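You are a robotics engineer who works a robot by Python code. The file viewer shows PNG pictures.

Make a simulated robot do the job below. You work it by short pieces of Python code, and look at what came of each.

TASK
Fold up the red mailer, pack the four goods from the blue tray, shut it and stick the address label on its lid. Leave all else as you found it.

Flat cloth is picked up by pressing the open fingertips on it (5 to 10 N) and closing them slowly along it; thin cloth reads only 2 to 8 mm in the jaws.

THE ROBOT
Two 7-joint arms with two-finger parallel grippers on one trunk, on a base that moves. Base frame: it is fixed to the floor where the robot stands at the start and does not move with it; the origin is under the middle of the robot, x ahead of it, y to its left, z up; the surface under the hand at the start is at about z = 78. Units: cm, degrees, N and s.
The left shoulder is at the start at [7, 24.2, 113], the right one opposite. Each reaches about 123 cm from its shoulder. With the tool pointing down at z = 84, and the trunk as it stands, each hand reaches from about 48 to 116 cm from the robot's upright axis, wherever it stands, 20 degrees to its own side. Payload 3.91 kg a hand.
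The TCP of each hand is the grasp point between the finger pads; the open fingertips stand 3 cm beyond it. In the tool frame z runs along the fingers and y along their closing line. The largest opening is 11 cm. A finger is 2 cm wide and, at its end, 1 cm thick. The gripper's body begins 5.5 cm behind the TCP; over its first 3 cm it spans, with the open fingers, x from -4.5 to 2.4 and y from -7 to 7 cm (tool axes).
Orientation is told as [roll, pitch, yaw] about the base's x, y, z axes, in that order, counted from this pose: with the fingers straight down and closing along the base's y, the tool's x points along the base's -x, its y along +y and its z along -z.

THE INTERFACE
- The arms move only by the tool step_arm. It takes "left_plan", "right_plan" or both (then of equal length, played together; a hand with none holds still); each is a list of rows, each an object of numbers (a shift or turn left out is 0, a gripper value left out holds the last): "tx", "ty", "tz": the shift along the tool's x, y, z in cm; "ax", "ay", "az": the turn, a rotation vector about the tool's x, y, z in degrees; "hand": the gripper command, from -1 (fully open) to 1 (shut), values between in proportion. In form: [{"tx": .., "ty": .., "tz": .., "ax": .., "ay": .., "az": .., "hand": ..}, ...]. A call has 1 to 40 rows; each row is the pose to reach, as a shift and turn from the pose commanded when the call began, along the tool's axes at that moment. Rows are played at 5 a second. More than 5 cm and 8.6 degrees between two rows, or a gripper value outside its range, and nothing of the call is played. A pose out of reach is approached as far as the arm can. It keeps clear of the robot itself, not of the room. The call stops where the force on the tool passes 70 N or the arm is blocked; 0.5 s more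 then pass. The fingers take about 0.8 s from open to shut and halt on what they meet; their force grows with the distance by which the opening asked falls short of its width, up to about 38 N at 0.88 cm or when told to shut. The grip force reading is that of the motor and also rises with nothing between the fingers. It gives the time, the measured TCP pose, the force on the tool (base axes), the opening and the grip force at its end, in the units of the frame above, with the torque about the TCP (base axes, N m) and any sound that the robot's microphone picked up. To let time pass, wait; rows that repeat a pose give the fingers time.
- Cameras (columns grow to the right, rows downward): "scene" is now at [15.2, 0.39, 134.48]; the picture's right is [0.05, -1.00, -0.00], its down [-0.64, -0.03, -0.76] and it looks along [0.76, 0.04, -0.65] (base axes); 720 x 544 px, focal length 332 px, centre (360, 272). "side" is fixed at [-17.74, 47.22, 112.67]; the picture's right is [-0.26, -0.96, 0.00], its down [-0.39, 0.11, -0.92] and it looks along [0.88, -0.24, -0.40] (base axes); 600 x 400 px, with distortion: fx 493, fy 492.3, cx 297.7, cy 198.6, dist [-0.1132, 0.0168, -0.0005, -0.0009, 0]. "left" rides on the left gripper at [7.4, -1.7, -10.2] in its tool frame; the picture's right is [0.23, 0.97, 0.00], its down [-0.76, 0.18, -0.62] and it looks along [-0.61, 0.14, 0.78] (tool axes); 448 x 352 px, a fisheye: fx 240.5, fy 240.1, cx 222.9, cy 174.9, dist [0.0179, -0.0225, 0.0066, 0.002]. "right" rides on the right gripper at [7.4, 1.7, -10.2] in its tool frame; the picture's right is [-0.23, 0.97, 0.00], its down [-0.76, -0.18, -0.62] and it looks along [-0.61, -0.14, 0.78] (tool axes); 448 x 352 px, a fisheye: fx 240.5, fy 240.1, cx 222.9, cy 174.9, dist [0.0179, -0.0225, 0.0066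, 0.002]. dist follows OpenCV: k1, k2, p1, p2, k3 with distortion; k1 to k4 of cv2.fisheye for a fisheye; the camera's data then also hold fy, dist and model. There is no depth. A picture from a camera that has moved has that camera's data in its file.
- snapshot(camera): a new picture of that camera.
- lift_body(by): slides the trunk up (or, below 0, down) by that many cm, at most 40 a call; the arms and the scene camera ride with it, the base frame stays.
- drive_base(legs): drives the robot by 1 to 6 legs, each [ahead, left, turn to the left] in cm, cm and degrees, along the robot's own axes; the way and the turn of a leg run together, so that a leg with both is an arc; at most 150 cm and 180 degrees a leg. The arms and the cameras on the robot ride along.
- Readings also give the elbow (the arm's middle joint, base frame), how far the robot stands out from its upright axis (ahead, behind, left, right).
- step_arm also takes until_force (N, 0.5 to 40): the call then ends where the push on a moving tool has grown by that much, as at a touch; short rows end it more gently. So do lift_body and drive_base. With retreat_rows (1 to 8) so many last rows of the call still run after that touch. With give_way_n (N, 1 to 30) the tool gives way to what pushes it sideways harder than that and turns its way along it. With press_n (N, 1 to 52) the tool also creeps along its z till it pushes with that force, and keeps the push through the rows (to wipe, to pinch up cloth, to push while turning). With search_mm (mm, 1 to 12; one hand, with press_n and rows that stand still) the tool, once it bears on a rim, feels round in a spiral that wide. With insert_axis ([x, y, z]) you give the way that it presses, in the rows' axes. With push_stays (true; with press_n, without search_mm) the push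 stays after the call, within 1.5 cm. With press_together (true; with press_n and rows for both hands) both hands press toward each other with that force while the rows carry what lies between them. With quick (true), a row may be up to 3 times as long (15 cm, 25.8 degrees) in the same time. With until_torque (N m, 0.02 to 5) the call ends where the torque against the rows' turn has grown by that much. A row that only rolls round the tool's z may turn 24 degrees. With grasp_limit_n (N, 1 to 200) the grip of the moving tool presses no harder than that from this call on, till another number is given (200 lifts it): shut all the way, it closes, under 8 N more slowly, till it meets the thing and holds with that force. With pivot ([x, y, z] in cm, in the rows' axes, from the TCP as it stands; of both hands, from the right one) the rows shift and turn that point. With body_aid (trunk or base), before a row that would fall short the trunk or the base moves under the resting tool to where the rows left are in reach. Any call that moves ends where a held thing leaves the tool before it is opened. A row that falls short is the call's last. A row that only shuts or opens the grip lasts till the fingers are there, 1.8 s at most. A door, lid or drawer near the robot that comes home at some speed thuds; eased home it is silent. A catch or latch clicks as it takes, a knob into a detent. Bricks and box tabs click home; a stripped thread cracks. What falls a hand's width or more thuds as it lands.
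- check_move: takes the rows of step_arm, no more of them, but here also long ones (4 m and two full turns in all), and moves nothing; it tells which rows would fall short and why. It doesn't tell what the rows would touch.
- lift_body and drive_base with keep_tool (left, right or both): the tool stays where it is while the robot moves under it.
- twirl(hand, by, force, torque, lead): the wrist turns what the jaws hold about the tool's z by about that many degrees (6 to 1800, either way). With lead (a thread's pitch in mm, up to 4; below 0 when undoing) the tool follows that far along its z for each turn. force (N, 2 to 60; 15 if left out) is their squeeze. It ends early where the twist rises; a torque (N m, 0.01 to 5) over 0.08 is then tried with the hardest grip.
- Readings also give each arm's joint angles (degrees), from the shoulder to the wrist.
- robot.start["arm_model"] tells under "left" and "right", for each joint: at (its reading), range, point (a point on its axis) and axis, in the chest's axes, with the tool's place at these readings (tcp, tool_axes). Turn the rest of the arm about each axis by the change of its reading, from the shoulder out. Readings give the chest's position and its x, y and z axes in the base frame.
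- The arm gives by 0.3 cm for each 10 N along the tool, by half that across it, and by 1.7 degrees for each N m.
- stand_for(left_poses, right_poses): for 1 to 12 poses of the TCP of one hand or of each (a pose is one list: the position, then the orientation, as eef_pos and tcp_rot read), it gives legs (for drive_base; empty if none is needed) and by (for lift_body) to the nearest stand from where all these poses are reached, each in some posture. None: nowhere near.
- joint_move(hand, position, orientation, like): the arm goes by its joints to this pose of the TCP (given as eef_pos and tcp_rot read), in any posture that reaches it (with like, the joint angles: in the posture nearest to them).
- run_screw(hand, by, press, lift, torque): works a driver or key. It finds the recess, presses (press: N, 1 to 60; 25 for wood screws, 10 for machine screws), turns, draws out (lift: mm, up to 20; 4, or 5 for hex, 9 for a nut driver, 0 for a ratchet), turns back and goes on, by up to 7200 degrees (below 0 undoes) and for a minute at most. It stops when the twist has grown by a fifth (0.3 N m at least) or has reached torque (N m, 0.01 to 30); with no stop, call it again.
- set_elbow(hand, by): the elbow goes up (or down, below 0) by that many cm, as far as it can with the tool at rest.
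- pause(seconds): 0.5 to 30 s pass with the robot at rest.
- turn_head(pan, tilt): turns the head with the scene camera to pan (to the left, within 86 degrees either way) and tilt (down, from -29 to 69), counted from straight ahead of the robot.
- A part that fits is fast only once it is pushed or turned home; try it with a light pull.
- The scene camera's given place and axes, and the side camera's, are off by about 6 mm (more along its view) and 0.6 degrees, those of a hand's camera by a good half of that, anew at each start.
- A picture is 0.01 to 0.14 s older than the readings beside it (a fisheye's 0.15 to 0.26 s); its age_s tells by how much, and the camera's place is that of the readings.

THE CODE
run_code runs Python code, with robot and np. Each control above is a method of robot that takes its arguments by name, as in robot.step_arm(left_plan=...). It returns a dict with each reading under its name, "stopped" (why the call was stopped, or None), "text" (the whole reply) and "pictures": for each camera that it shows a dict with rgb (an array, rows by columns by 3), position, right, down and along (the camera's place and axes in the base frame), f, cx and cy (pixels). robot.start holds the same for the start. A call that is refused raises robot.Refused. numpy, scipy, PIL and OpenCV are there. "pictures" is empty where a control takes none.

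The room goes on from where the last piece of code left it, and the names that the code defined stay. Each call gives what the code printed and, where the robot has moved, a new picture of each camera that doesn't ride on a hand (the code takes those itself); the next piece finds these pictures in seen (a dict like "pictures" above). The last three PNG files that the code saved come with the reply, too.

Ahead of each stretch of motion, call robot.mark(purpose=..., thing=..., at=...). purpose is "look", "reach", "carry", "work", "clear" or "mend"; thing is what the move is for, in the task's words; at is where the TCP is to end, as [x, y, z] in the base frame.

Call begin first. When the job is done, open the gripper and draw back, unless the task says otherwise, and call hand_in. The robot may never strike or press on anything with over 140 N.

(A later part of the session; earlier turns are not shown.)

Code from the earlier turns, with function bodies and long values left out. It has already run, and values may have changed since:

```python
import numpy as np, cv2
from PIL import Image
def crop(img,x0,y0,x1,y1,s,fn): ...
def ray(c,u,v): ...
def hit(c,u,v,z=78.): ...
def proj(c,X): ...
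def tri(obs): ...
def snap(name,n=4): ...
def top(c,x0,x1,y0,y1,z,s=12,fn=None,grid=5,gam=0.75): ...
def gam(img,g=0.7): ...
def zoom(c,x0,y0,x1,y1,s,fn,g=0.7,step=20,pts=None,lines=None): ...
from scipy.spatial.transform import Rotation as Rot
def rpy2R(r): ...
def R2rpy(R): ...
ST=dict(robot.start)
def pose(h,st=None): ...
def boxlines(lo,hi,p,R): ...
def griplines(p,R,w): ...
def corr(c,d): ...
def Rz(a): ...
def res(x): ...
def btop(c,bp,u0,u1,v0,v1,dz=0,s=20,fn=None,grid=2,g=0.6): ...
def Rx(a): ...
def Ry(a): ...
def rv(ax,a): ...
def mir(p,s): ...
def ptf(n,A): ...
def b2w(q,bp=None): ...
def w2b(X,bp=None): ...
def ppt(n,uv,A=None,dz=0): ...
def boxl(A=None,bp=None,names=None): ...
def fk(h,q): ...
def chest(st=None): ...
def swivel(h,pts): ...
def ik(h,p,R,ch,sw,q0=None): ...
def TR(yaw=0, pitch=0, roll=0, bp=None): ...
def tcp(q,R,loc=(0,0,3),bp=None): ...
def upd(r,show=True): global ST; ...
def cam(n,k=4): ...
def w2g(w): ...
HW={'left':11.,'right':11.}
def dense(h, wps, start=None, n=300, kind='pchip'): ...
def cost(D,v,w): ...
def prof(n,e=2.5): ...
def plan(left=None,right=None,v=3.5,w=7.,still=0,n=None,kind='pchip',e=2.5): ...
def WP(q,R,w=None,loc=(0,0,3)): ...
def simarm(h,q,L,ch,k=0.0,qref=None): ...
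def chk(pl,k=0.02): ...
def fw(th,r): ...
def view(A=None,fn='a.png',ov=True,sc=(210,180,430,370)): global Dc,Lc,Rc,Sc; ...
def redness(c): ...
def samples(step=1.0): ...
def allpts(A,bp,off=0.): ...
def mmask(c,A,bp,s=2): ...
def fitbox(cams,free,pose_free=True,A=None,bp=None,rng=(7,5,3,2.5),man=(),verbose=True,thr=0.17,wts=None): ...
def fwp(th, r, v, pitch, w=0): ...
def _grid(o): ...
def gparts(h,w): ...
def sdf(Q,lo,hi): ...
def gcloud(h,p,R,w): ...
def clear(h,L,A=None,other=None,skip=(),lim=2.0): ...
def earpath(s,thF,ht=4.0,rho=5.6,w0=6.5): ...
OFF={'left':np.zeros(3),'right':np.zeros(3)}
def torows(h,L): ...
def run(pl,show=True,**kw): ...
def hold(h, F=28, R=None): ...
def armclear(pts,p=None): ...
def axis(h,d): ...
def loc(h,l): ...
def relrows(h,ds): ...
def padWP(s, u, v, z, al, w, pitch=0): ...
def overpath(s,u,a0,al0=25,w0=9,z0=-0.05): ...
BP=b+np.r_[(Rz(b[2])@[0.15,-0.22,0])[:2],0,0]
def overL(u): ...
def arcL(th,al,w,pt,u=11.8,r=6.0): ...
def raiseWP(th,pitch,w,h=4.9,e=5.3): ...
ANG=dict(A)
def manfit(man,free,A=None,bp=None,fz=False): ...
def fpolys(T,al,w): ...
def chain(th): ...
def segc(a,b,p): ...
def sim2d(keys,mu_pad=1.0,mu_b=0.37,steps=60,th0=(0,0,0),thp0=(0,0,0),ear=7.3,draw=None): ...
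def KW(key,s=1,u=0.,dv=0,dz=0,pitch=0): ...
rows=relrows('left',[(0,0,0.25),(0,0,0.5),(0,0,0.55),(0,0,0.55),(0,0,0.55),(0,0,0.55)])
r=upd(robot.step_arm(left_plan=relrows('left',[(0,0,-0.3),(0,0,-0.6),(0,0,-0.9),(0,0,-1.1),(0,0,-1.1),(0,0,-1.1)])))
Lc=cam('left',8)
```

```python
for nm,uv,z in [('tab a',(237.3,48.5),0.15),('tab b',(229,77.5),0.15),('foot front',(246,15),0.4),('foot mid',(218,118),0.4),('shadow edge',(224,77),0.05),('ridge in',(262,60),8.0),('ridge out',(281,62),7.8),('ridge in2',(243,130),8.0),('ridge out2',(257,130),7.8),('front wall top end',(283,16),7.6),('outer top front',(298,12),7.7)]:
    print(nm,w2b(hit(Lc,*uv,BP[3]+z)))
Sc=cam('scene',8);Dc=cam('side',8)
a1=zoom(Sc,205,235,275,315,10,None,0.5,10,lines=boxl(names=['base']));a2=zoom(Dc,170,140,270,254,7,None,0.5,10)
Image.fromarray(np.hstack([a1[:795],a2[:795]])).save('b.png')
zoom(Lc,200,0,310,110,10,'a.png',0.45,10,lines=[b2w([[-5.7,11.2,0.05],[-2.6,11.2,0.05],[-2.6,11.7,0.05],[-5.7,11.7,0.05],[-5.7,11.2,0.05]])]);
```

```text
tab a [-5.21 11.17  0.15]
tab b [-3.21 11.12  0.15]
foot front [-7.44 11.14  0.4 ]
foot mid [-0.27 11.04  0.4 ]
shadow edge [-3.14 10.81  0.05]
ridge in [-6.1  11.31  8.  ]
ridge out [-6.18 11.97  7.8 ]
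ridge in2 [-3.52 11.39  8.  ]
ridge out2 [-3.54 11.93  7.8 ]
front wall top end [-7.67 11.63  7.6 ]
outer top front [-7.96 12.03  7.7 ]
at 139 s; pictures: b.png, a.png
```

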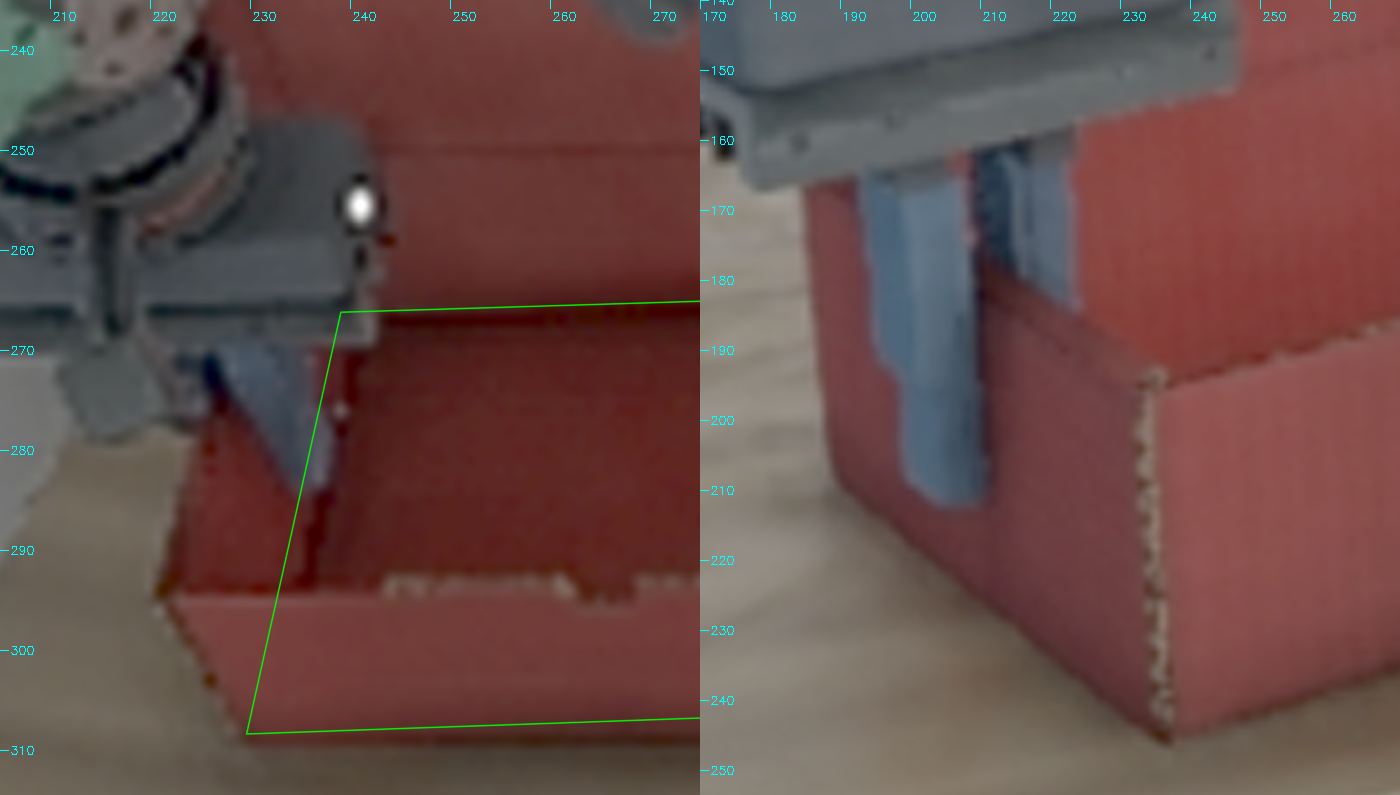

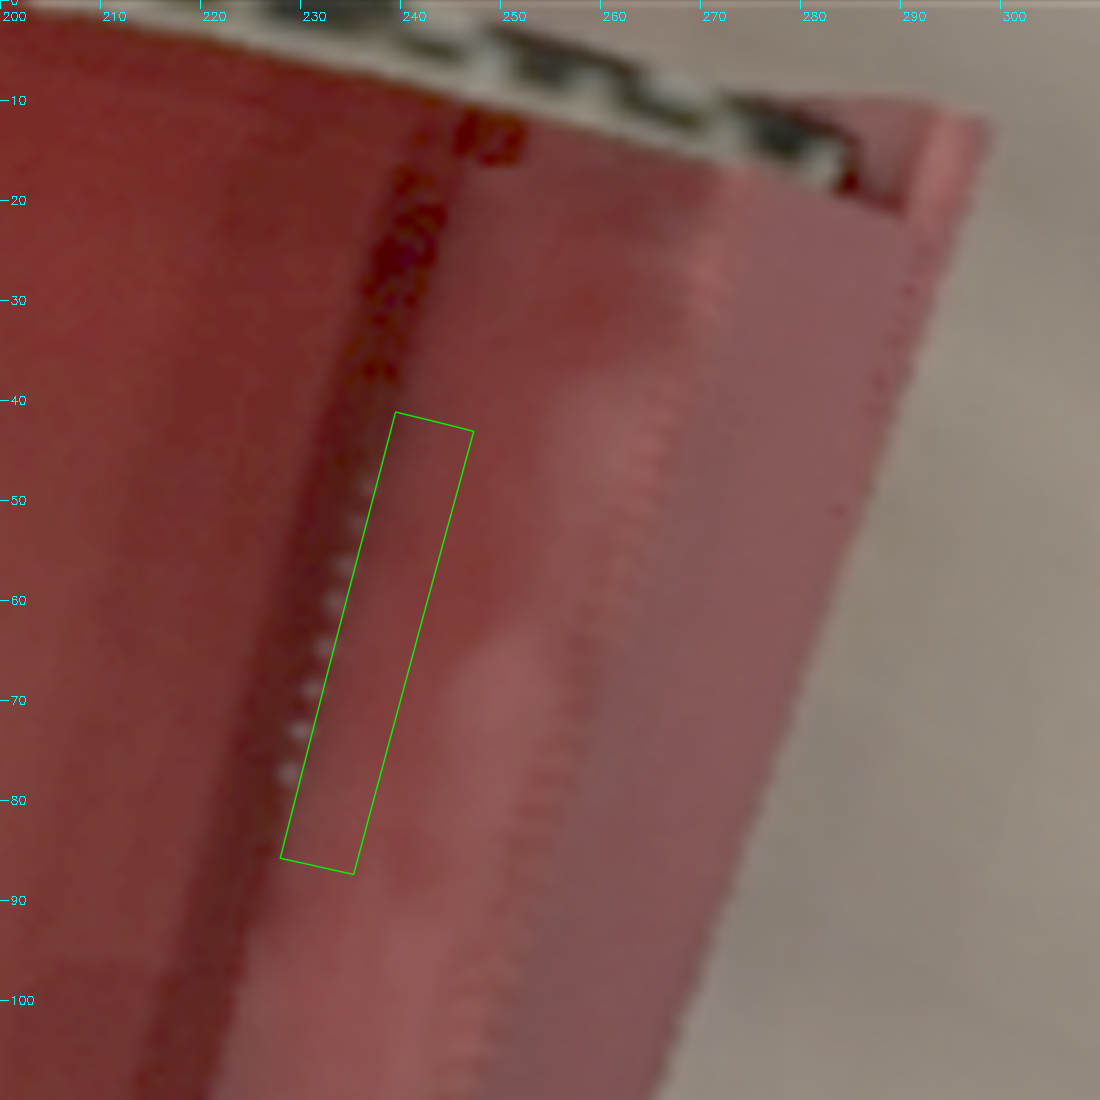

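```python
import inspect
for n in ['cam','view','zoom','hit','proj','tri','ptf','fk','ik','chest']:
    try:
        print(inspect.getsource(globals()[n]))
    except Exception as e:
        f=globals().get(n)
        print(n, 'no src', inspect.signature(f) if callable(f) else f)
print(ST.keys()); print(ST.get('text'))
view(ANG,'v.png',False)
```

```text
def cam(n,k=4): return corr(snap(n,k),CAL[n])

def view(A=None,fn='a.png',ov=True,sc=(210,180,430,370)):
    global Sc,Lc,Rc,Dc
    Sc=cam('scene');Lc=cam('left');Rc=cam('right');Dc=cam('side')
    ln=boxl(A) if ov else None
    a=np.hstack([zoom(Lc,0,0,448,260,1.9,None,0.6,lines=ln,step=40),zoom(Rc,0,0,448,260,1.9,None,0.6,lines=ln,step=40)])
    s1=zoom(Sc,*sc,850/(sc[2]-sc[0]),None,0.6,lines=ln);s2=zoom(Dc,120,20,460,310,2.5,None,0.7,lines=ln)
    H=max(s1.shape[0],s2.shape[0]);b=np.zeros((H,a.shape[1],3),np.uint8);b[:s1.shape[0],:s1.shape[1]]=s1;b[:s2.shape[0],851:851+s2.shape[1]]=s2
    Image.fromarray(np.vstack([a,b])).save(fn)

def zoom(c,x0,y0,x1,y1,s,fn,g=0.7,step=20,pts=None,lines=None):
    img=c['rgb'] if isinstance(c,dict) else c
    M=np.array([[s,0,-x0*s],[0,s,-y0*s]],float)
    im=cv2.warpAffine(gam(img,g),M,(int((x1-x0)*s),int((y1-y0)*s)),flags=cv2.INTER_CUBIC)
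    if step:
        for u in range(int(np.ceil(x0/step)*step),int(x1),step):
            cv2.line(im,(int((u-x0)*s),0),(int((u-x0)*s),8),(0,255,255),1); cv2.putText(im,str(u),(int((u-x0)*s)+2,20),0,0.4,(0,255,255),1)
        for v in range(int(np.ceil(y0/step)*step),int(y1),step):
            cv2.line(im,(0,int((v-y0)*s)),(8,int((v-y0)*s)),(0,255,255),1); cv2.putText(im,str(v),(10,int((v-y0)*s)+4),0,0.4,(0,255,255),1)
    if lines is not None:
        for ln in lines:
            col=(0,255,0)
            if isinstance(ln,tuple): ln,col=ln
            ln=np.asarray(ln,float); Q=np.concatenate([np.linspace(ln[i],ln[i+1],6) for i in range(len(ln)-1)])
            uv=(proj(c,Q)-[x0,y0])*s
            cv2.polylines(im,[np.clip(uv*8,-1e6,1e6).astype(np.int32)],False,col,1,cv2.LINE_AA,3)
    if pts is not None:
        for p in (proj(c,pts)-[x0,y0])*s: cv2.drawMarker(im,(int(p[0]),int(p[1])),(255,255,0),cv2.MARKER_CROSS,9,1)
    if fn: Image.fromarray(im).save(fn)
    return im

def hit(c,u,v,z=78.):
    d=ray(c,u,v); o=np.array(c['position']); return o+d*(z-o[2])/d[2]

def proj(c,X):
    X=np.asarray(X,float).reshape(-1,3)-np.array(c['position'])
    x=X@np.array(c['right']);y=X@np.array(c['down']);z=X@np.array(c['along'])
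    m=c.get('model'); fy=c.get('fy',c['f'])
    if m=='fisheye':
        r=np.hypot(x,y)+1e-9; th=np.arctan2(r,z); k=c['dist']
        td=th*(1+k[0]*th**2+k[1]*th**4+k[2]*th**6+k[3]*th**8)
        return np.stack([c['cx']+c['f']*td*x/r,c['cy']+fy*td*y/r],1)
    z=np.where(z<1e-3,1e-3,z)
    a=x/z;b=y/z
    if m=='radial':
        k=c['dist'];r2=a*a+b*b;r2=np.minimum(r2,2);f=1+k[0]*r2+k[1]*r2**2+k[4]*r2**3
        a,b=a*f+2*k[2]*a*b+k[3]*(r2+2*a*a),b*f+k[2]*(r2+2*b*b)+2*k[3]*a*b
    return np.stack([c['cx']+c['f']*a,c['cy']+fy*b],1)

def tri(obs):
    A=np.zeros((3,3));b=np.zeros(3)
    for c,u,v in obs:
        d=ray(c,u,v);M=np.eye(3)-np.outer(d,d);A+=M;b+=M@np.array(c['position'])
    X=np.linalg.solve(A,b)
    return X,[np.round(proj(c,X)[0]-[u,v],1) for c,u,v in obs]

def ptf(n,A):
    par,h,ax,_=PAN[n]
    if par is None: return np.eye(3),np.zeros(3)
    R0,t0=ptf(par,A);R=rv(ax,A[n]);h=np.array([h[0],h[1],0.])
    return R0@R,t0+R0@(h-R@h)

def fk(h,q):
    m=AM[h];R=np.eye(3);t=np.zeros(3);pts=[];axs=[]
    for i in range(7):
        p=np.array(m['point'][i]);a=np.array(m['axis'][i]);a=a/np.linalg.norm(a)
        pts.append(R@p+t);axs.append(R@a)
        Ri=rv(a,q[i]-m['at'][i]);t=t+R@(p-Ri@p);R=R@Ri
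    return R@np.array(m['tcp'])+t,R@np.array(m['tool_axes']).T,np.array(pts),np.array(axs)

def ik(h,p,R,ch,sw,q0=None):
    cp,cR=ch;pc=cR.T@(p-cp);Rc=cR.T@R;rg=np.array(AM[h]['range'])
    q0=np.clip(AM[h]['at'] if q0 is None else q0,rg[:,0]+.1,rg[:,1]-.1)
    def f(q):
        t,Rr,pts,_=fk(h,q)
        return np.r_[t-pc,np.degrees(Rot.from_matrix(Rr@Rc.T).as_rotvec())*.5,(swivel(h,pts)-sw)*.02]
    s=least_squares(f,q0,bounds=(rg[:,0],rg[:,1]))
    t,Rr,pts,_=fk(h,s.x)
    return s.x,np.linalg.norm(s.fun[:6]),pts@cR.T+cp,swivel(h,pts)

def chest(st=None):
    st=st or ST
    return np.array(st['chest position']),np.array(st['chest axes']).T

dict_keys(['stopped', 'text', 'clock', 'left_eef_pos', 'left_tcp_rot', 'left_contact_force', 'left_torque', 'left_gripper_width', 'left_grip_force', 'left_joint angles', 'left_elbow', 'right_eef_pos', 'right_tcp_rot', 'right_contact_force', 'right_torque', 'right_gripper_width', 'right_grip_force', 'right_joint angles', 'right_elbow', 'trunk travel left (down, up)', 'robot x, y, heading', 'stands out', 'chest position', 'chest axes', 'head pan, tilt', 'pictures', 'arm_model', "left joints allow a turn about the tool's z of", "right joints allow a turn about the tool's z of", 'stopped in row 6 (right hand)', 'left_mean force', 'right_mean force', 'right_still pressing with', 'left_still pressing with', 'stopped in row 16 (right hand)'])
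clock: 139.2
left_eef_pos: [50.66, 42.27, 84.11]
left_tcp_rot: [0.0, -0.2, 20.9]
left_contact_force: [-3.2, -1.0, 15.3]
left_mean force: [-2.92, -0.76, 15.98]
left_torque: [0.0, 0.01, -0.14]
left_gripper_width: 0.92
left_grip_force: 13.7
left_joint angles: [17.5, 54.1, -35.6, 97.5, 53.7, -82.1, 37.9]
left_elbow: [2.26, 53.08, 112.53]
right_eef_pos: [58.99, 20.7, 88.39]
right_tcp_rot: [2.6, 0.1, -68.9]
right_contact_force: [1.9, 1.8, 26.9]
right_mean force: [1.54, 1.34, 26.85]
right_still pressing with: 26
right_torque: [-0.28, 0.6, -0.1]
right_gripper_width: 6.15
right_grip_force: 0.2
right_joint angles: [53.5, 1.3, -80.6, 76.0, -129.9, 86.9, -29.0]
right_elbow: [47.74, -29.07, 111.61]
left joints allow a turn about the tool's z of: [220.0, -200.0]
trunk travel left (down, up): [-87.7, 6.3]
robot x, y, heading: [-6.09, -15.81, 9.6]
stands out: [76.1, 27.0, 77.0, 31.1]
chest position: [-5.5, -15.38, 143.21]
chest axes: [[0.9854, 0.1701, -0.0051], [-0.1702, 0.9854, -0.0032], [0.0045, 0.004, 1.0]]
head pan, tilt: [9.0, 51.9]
at 139 s; pictures: v.png
```

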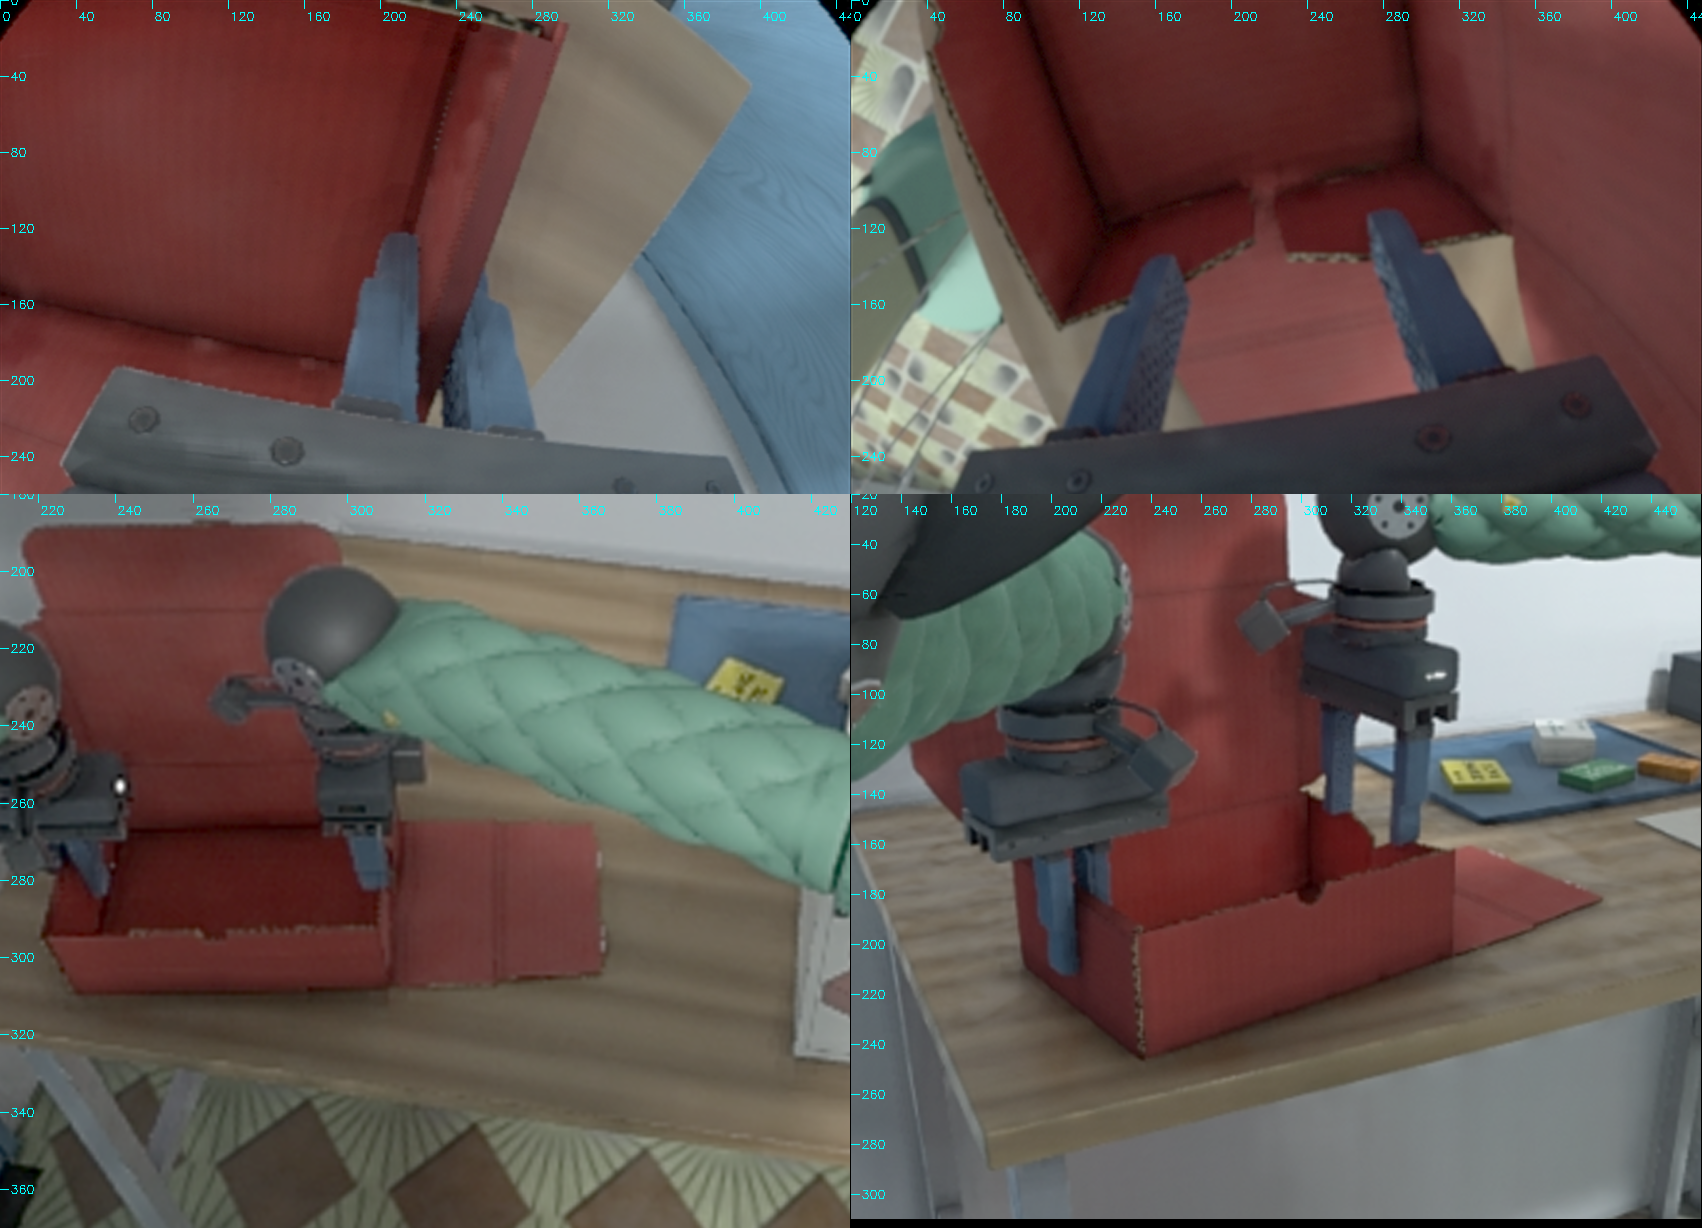

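```python
Lc=cam('left',12)
zoom(Lc,170,0,310,170,7,'a.png',0.5,step=10)
zoom(Sc,210,250,270,320,14,'b.png',0.5,step=10)
zoom(Dc,180,150,260,255,10,'c.png',0.6,step=10)
print(w2b(Lc['position']))
```

```text
[-7.28  9.81 15.59]
at 139 s; pictures: a.png, b.png, c.png
```

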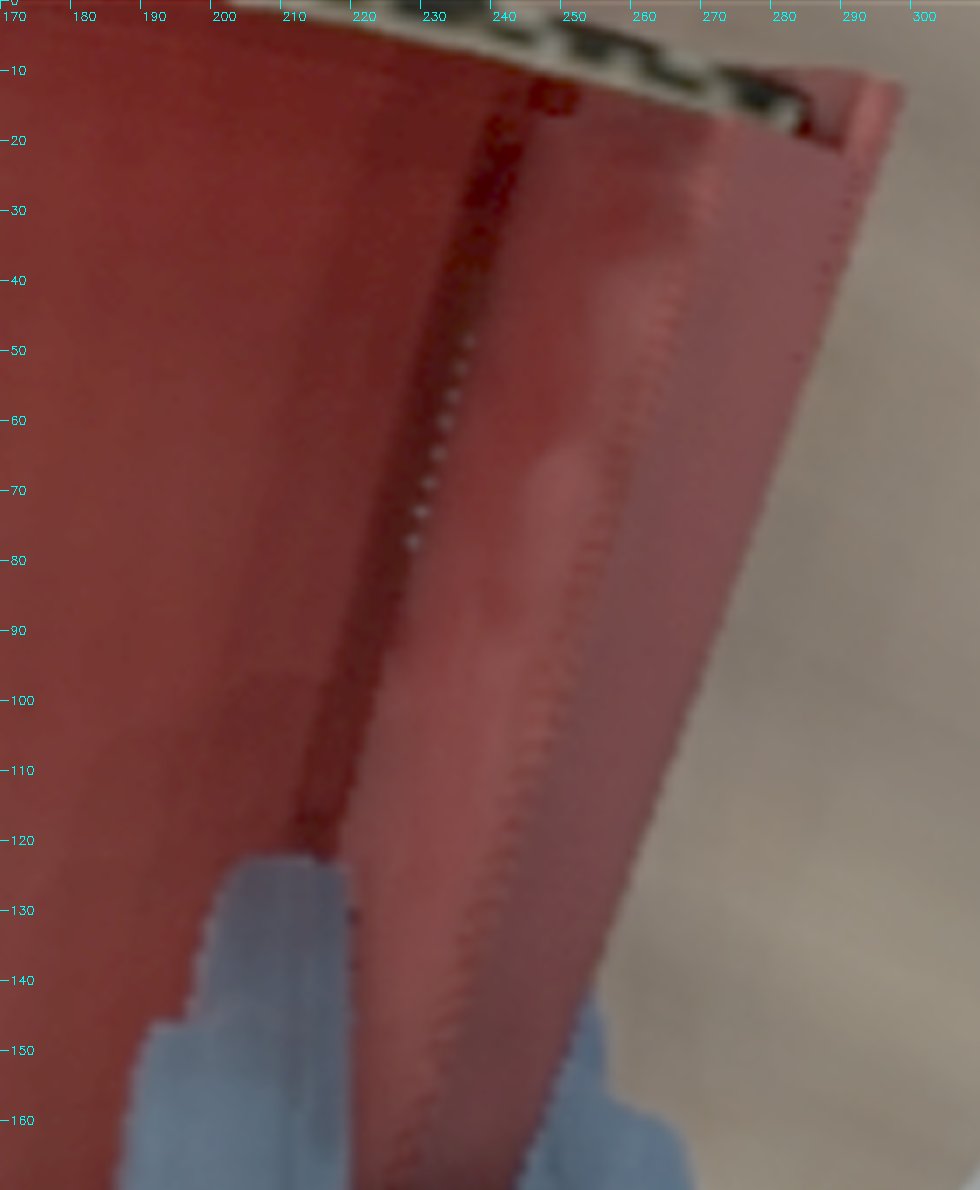

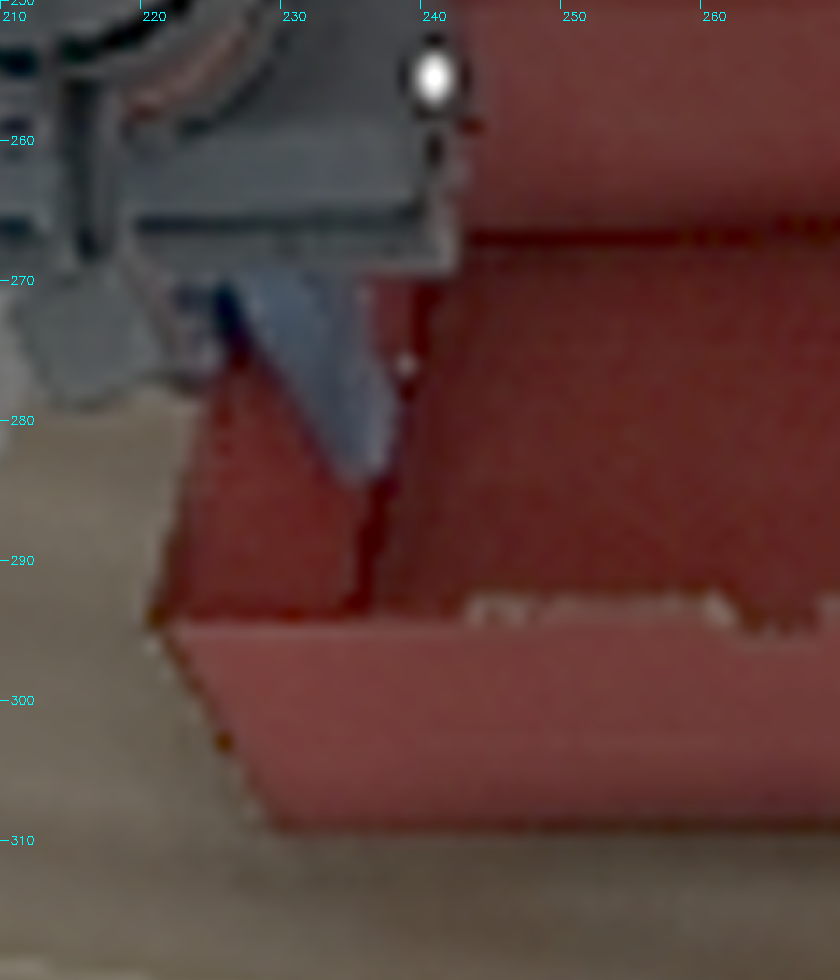

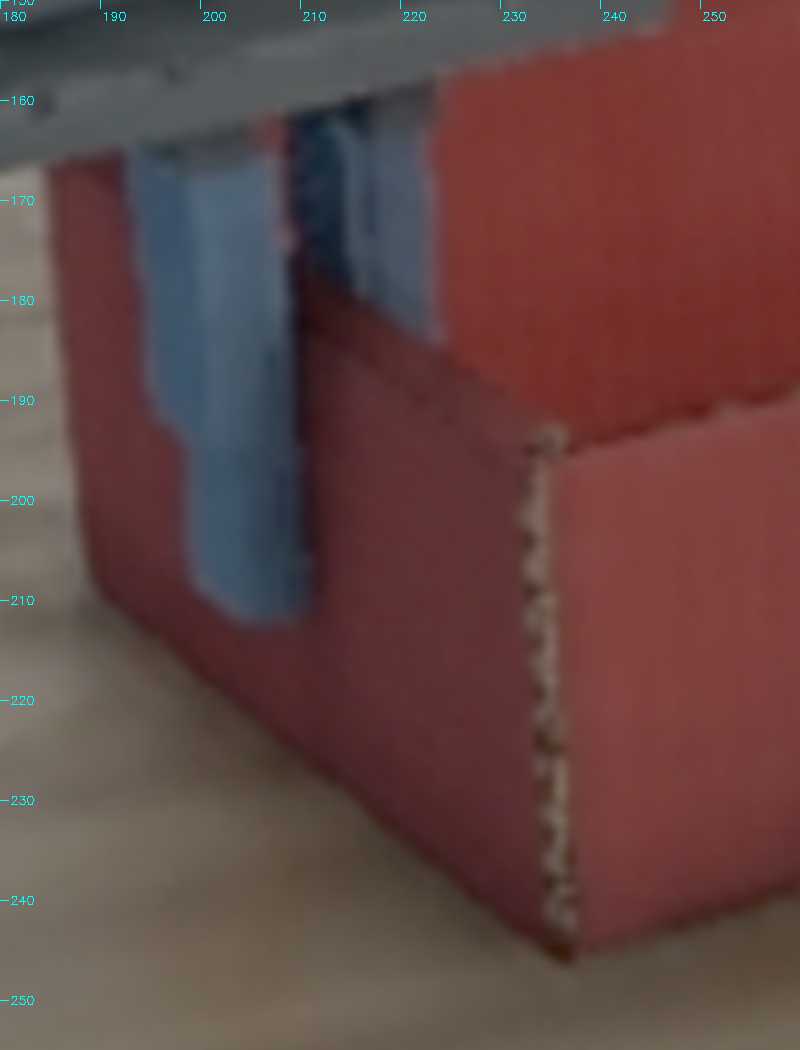

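```python
robot.mark(purpose='work',thing='left inner wall of the red mailer',at=[round(float(x),1) for x in pose('left')[0]-[0,0,0.5]])
rows=[{'ax':-1.4},{'ax':-2.8},{'ax':-4}]+[{'ax':-4}]*4
r=robot.step_arm(left_plan=rows,press_n=36);upd(r)
print([k for k in r if k not in ('pictures',) and not k.startswith(('left_','right_'))])
Lc=cam('left',8)
zoom(Lc,170,0,310,170,7,'a.png',0.5,step=10)
```

```text
t 141.1 stopped: None
  left tip(b) [ 0.22 11.7   0.87] rpy [ 2.2 -0.4 20.9] F(b) [-0.33  1.09 18.8 ] T [-1.16  0.02 -0.11] w 1.03 gf 16.7 
     el [2.59, 52.61, 111.37] q [17.8, 52.9, -37.0, 95.8, 51.0, -82.1, 38.1]
  right tip(b) [  0.06 -11.42   7.14] rpy [  2.6  -0.2 -68.7] F(b) [ 1.53 -0.49 26.2 ] T [-0.07  0.66 -0.04] w 6.16 gf 0.1 
     el [47.74, -29.07, 111.61] q [53.5, 1.3, -80.6, 76.0, -129.8, 86.9, -29.1]
  >> left joints allow a turn about the tool's z of: [220.0, -190.0]
['stopped', 'text', 'clock', "left joints allow a turn about the tool's z of", 'trunk travel left (down, up)', 'robot x, y, heading', 'stands out', 'chest position', 'chest axes', 'head pan, tilt']
at 141 s; pictures: scene, side, a.png
```

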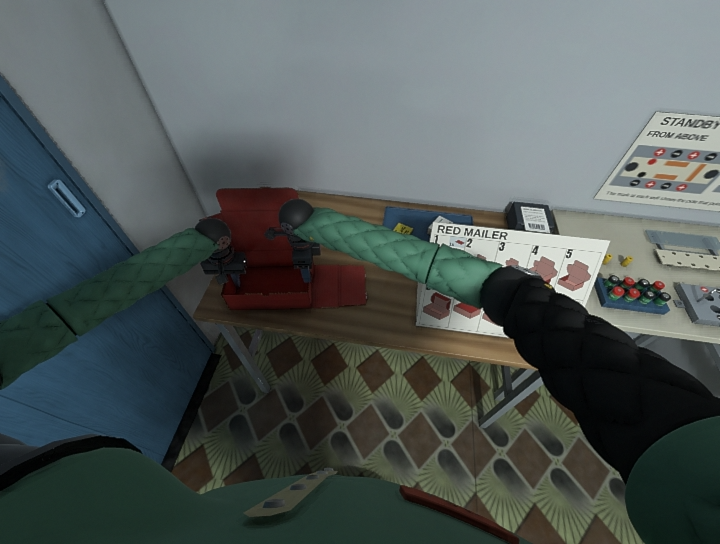

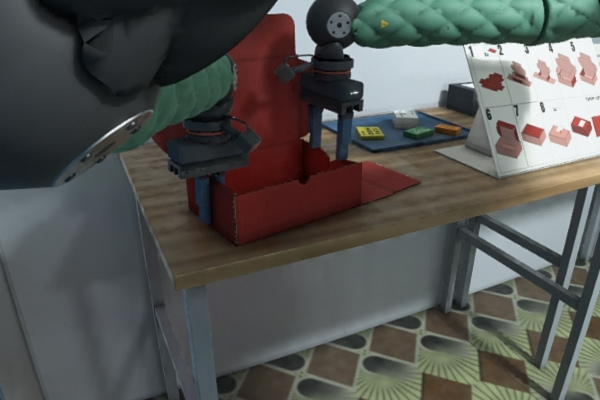

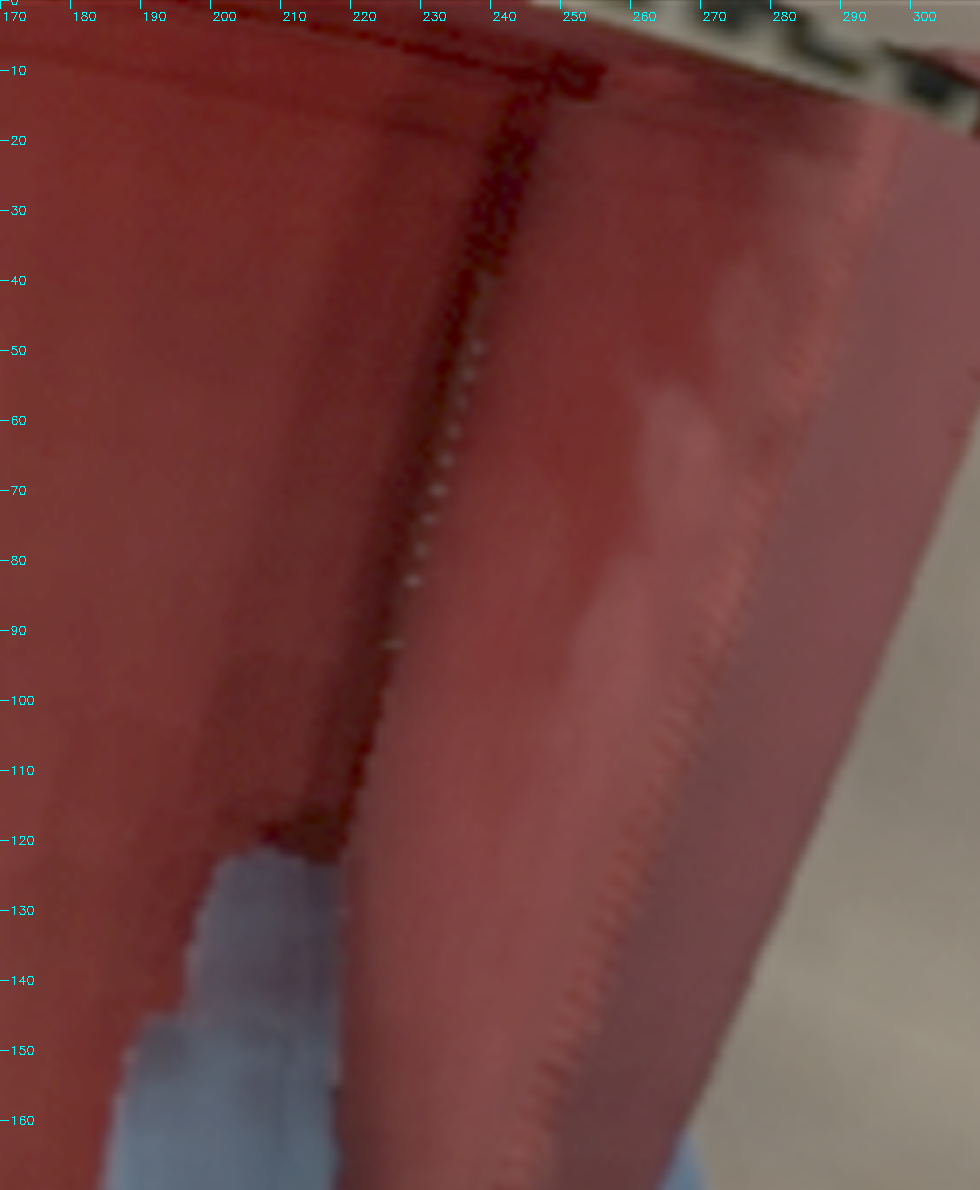

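```python
print(r['text'])
view(ANG,'v.png',False)
zoom(Dc,150,100,280,260,7,'c.png',0.6,step=10)
```

```text
clock: 141.1
left_eef_pos: [50.9, 42.23, 82.12]
left_tcp_rot: [2.2, -0.4, 20.9]
left_contact_force: [-0.7, 0.9, 18.8]
left_mean force: [-1.57, 1.25, 21.23]
left_torque: [-1.09, -0.4, -0.11]
left_gripper_width: 1.03
left_grip_force: 16.7
left_joint angles: [17.8, 52.9, -37.0, 95.8, 51.0, -82.1, 38.1]
left_elbow: [2.59, 52.61, 111.37]
right_eef_pos: [58.99, 20.71, 88.39]
right_tcp_rot: [2.6, -0.2, -68.7]
right_contact_force: [1.6, 0.1, 26.2]
right_mean force: [1.52, 1.09, 26.59]
right_still pressing with: 26
right_torque: [-0.3, 0.59, -0.04]
right_gripper_width: 6.16
right_grip_force: 0.1
right_joint angles: [53.5, 1.3, -80.6, 76.0, -129.8, 86.9, -29.1]
right_elbow: [47.74, -29.07, 111.61]
left joints allow a turn about the tool's z of: [220.0, -190.0]
trunk travel left (down, up): [-87.7, 6.3]
robot x, y, heading: [-6.09, -15.81, 9.6]
stands out: [76.0, 27.0, 76.2, 31.1]
chest position: [-5.5, -15.39, 143.2]
chest axes: [[0.9854, 0.17, -0.0051], [-0.17, 0.9854, -0.0032], [0.0045, 0.004, 1.0]]
head pan, tilt: [9.0, 51.9]
at 141 s; pictures: v.png, c.png
```

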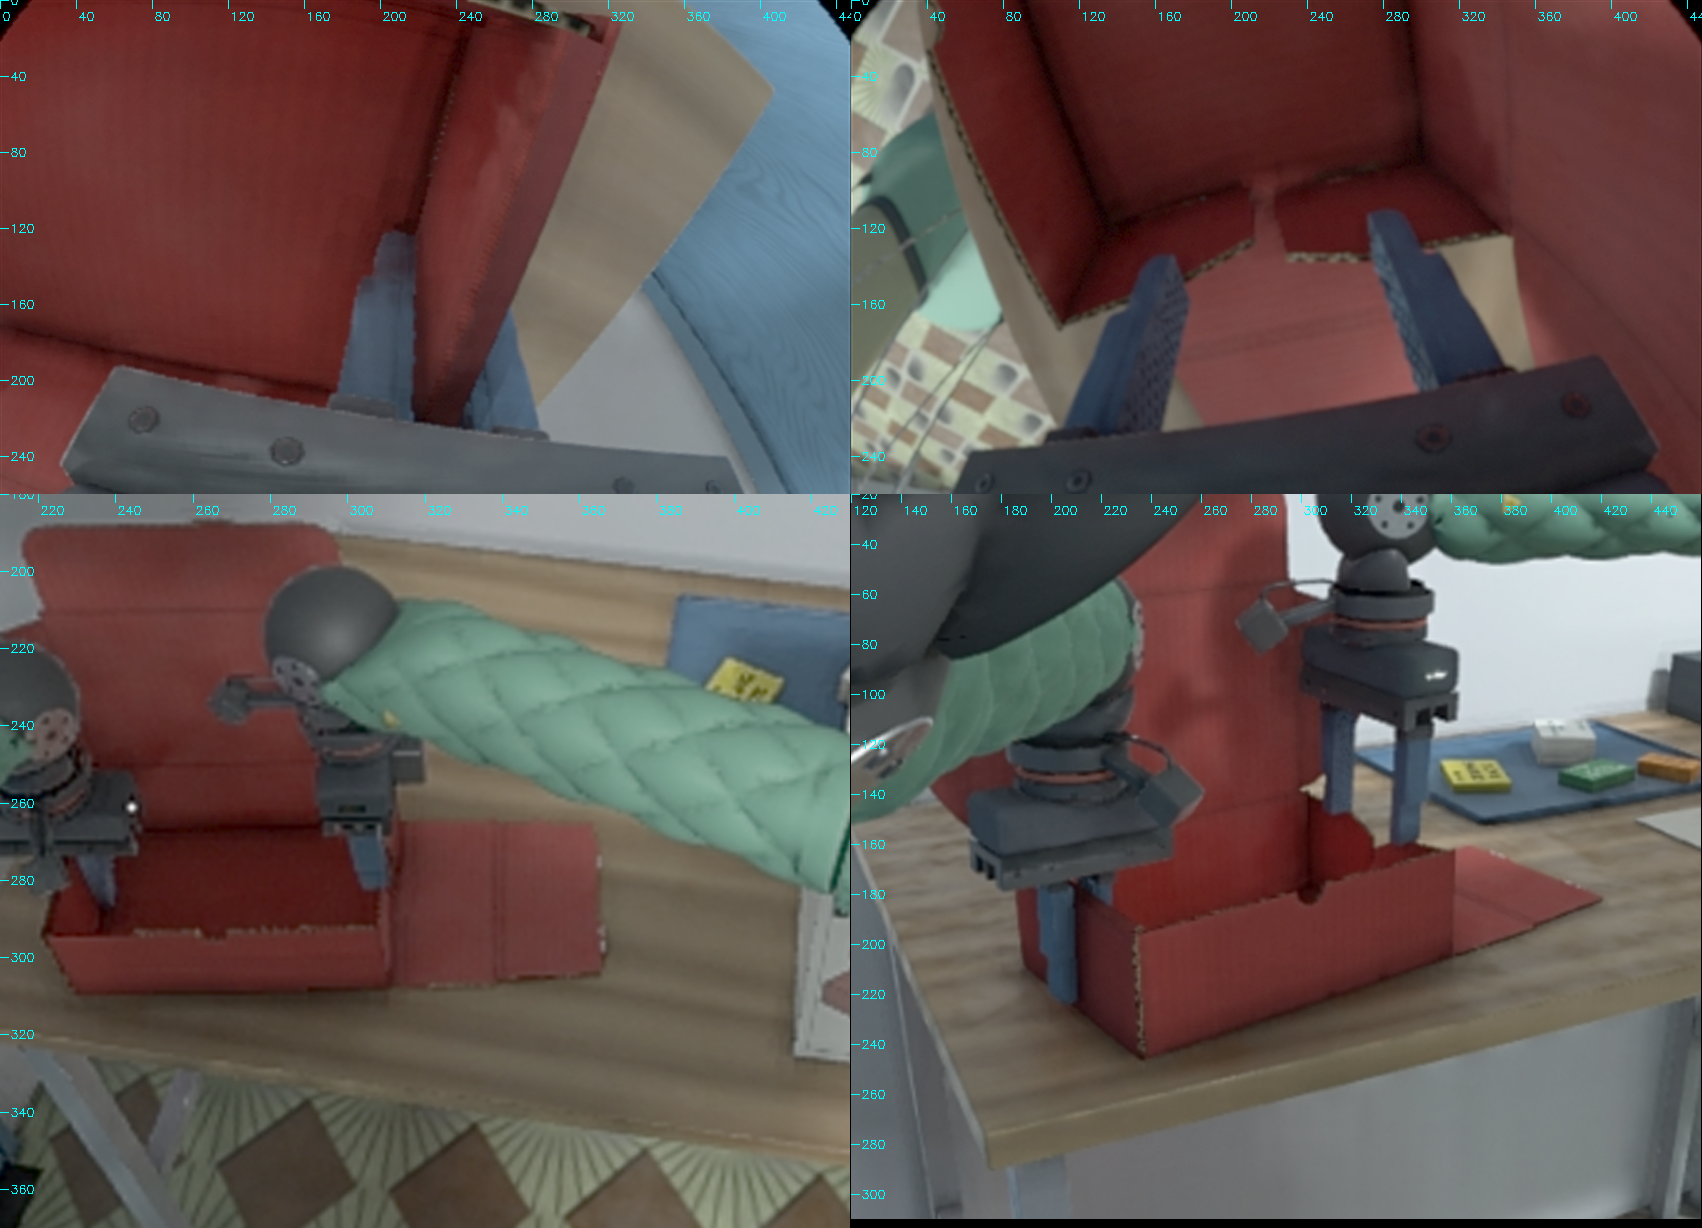

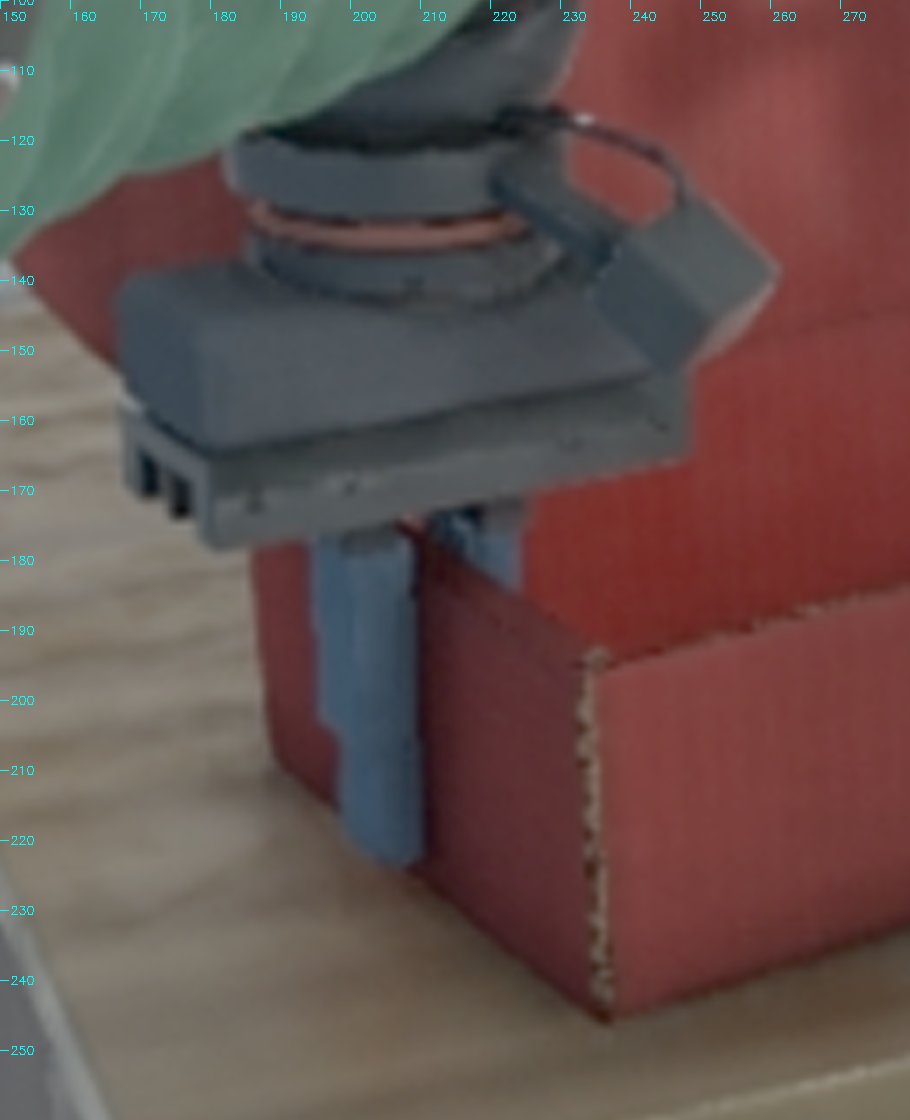

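```python
ROFF={'left':np.eye(3),'right':np.eye(3)}
def cpose(h):
    p,R=pose(h);return p+OFF[h],ROFF[h]@R
def torows(h,L):
    p0,R0=cpose(h);rows=[];ch=any(abs(x[2]-HW[h])>1e-3 for x in L)
    for p,R,w in L:
        t=R0.T@(p-p0);a=np.degrees(Rot.from_matrix(R0.T@R).as_rotvec())
        r=dict(zip(('tx','ty','tz','ax','ay','az'),[round(float(x),3) for x in np.r_[t,a]]))
        if ch: r['hand']=round(w2g(w),4)
        rows.append(r)
    return rows
_dense=dense
def dense(h,wps,start=None,n=300,kind='pchip'): return _dense(h,wps,start or cpose(h),n,kind)
_run=run
def run(pl,show=True,**kw):
    r=_run(pl,show,**kw)
    for h in pl: ROFF[h]=np.eye(3)
    return r
def bR(R): return Rz(BP[2])@R@Rz(BP[2]).T
# rail corner in the tool frame
p,R=pose('left')
for px in[(179,178.3),(248.5,165)]:
    d=R.T@ray(Dc,*px);o=R.T@(Dc['position']-p);print('rail',[np.round(o+d*(x-o[0])/d[0],2) for x in(1.8,2.4)])
for px in[(199.5,222.5),(209.5,223.5)]:
    d=R.T@ray(Dc,*px);o=R.T@(Dc['position']-p);print('tip',[np.round(o+d*(x-o[0])/d[0],2) for x in(-1,1)])
OFF['left']=Rz(BP[2])@np.array([-0.1,0.27,-0.7]);ROFF['left']=bR(Rx(1.8))
pl=plan(left=[WP((0.6,11.75,1.3),TR(0,4,1.5),1.4),WP((2.0,11.72,2.0),TR(0,25,1.2),1.4)],v=2,w=6)
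last=WP((2.0,12.03,1.9),TR(0,25,4),0.6)
mid=WP((2.0,11.87,1.95),TR(0,25,2.6),0.9)
pl['left']+= [mid,last]
chk(pl);clear('left',pl['left'],skip=('ol','gl','il','fel','bel'))
```

```text
rail [array([ 1.8 ,  5.76, -5.35]), array([ 2.4 ,  6.01, -5.59])]
rail [array([ 1.8 , -5.57, -5.26]), array([ 2.4 , -5.21, -5.51])]
tip [array([-1.  ,  1.71,  3.7 ]), array([1.  , 2.63, 2.65])]
tip [array([-1.  ,  0.  ,  4.32]), array([1.  , 0.97, 3.25])]
{'left': 9} every row is in reach
   left clear card/leftwall/backwall [48.21  7.57 42.28] q [  9.  54. -33. 103.  28. -66.  49.] max|j6| 82.0 sw 72.0
left 9 near: {('f+', 'base'): (0.65, 0), ('f-', 'base'): (0.43, 0), ('low', 'z'): (0.42, 0)}
at 141 s; pictures: scene, side
```

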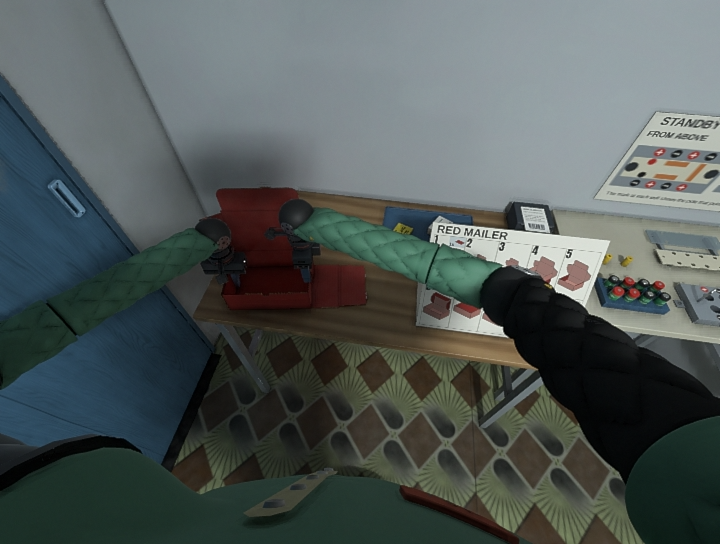

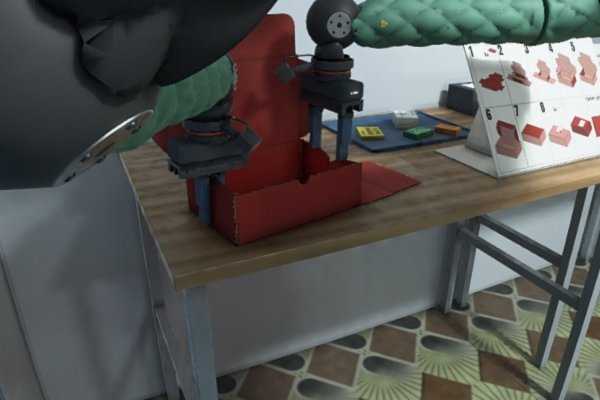

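```python
L=pl['left'];L=[(p,R,1.4) for p,R,w in L[:-2]]+[(L[-2][0],L[-2][1],0.6),L[-1]]
robot.mark(purpose='work',thing='left inner wall of the red mailer',at=[round(float(x),1) for x in L[-1][0]-[0,0,0.7]])
r=run({'left':L})
r=robot.step_arm(left_plan=[{}]*6,press_n=44,insert_axis=axis('left',(0,0,-1)));upd(r)
Lc=cam('left',8)
zoom(Lc,130,0,350,260,4,'a.png',0.5,step=10)
```

```text
t 143.2 stopped: None
  left tip(b) [ 1.83 11.71  1.85] rpy [  2.1 -24.5  21. ] F(b) [-3.01 -0.01  3.8 ] T [-1.03 -0.02 -0.67] w 1.03 gf 20.0 
     el [-2.88, 53.19, 111.95] q [8.6, 55.4, -33.3, 104.2, 30.4, -64.0, 48.9]
  right tip(b) [  0.06 -11.41   7.15] rpy [  2.6  -0.2 -68.6] F(b) [ 1.41  0.31 26.2 ] T [-0.02  0.65 -0.03] w 6.16 gf 0.1 
     el [47.92, -29.01, 111.81] q [53.5, 1.4, -80.7, 76.2, -129.9, 86.9, -29.1]
  >> left joints allow a turn about the tool's z of: [250.0, -190.0]
   left err(b) [-0.15 -0.22 -0.03] swivel 74 clear [48.27  7.06 45.08] chest z 143.19
t 144.7 stopped: None
  left tip(b) [ 1.89 11.67  0.84] rpy [  1.7 -24.4  21.3] F(b) [-5.37  0.81 38.9 ] T [-1.24  0.51 -0.73] w 1.03 gf 20.1 
     el [-2.5, 52.4, 111.27] q [8.6, 54.7, -33.4, 102.6, 30.7, -62.8, 48.1]
  right tip(b) [  0.09 -11.26   7.03] rpy [  2.7  -0.1 -68.9] F(b) [ 3.51  0.46 25.9 ] T [-0.05  0.65 -0.03] w 6.16 gf 0.0 
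     el [47.69, -28.66, 111.66] q [53.5, 1.1, -80.7, 75.5, -129.8, 86.7, -29.3]
  >> left joints allow a turn about the tool's z of: [250.0, -190.0]
  >> heard: click, click
at 145 s; pictures: scene, side, a.png
```

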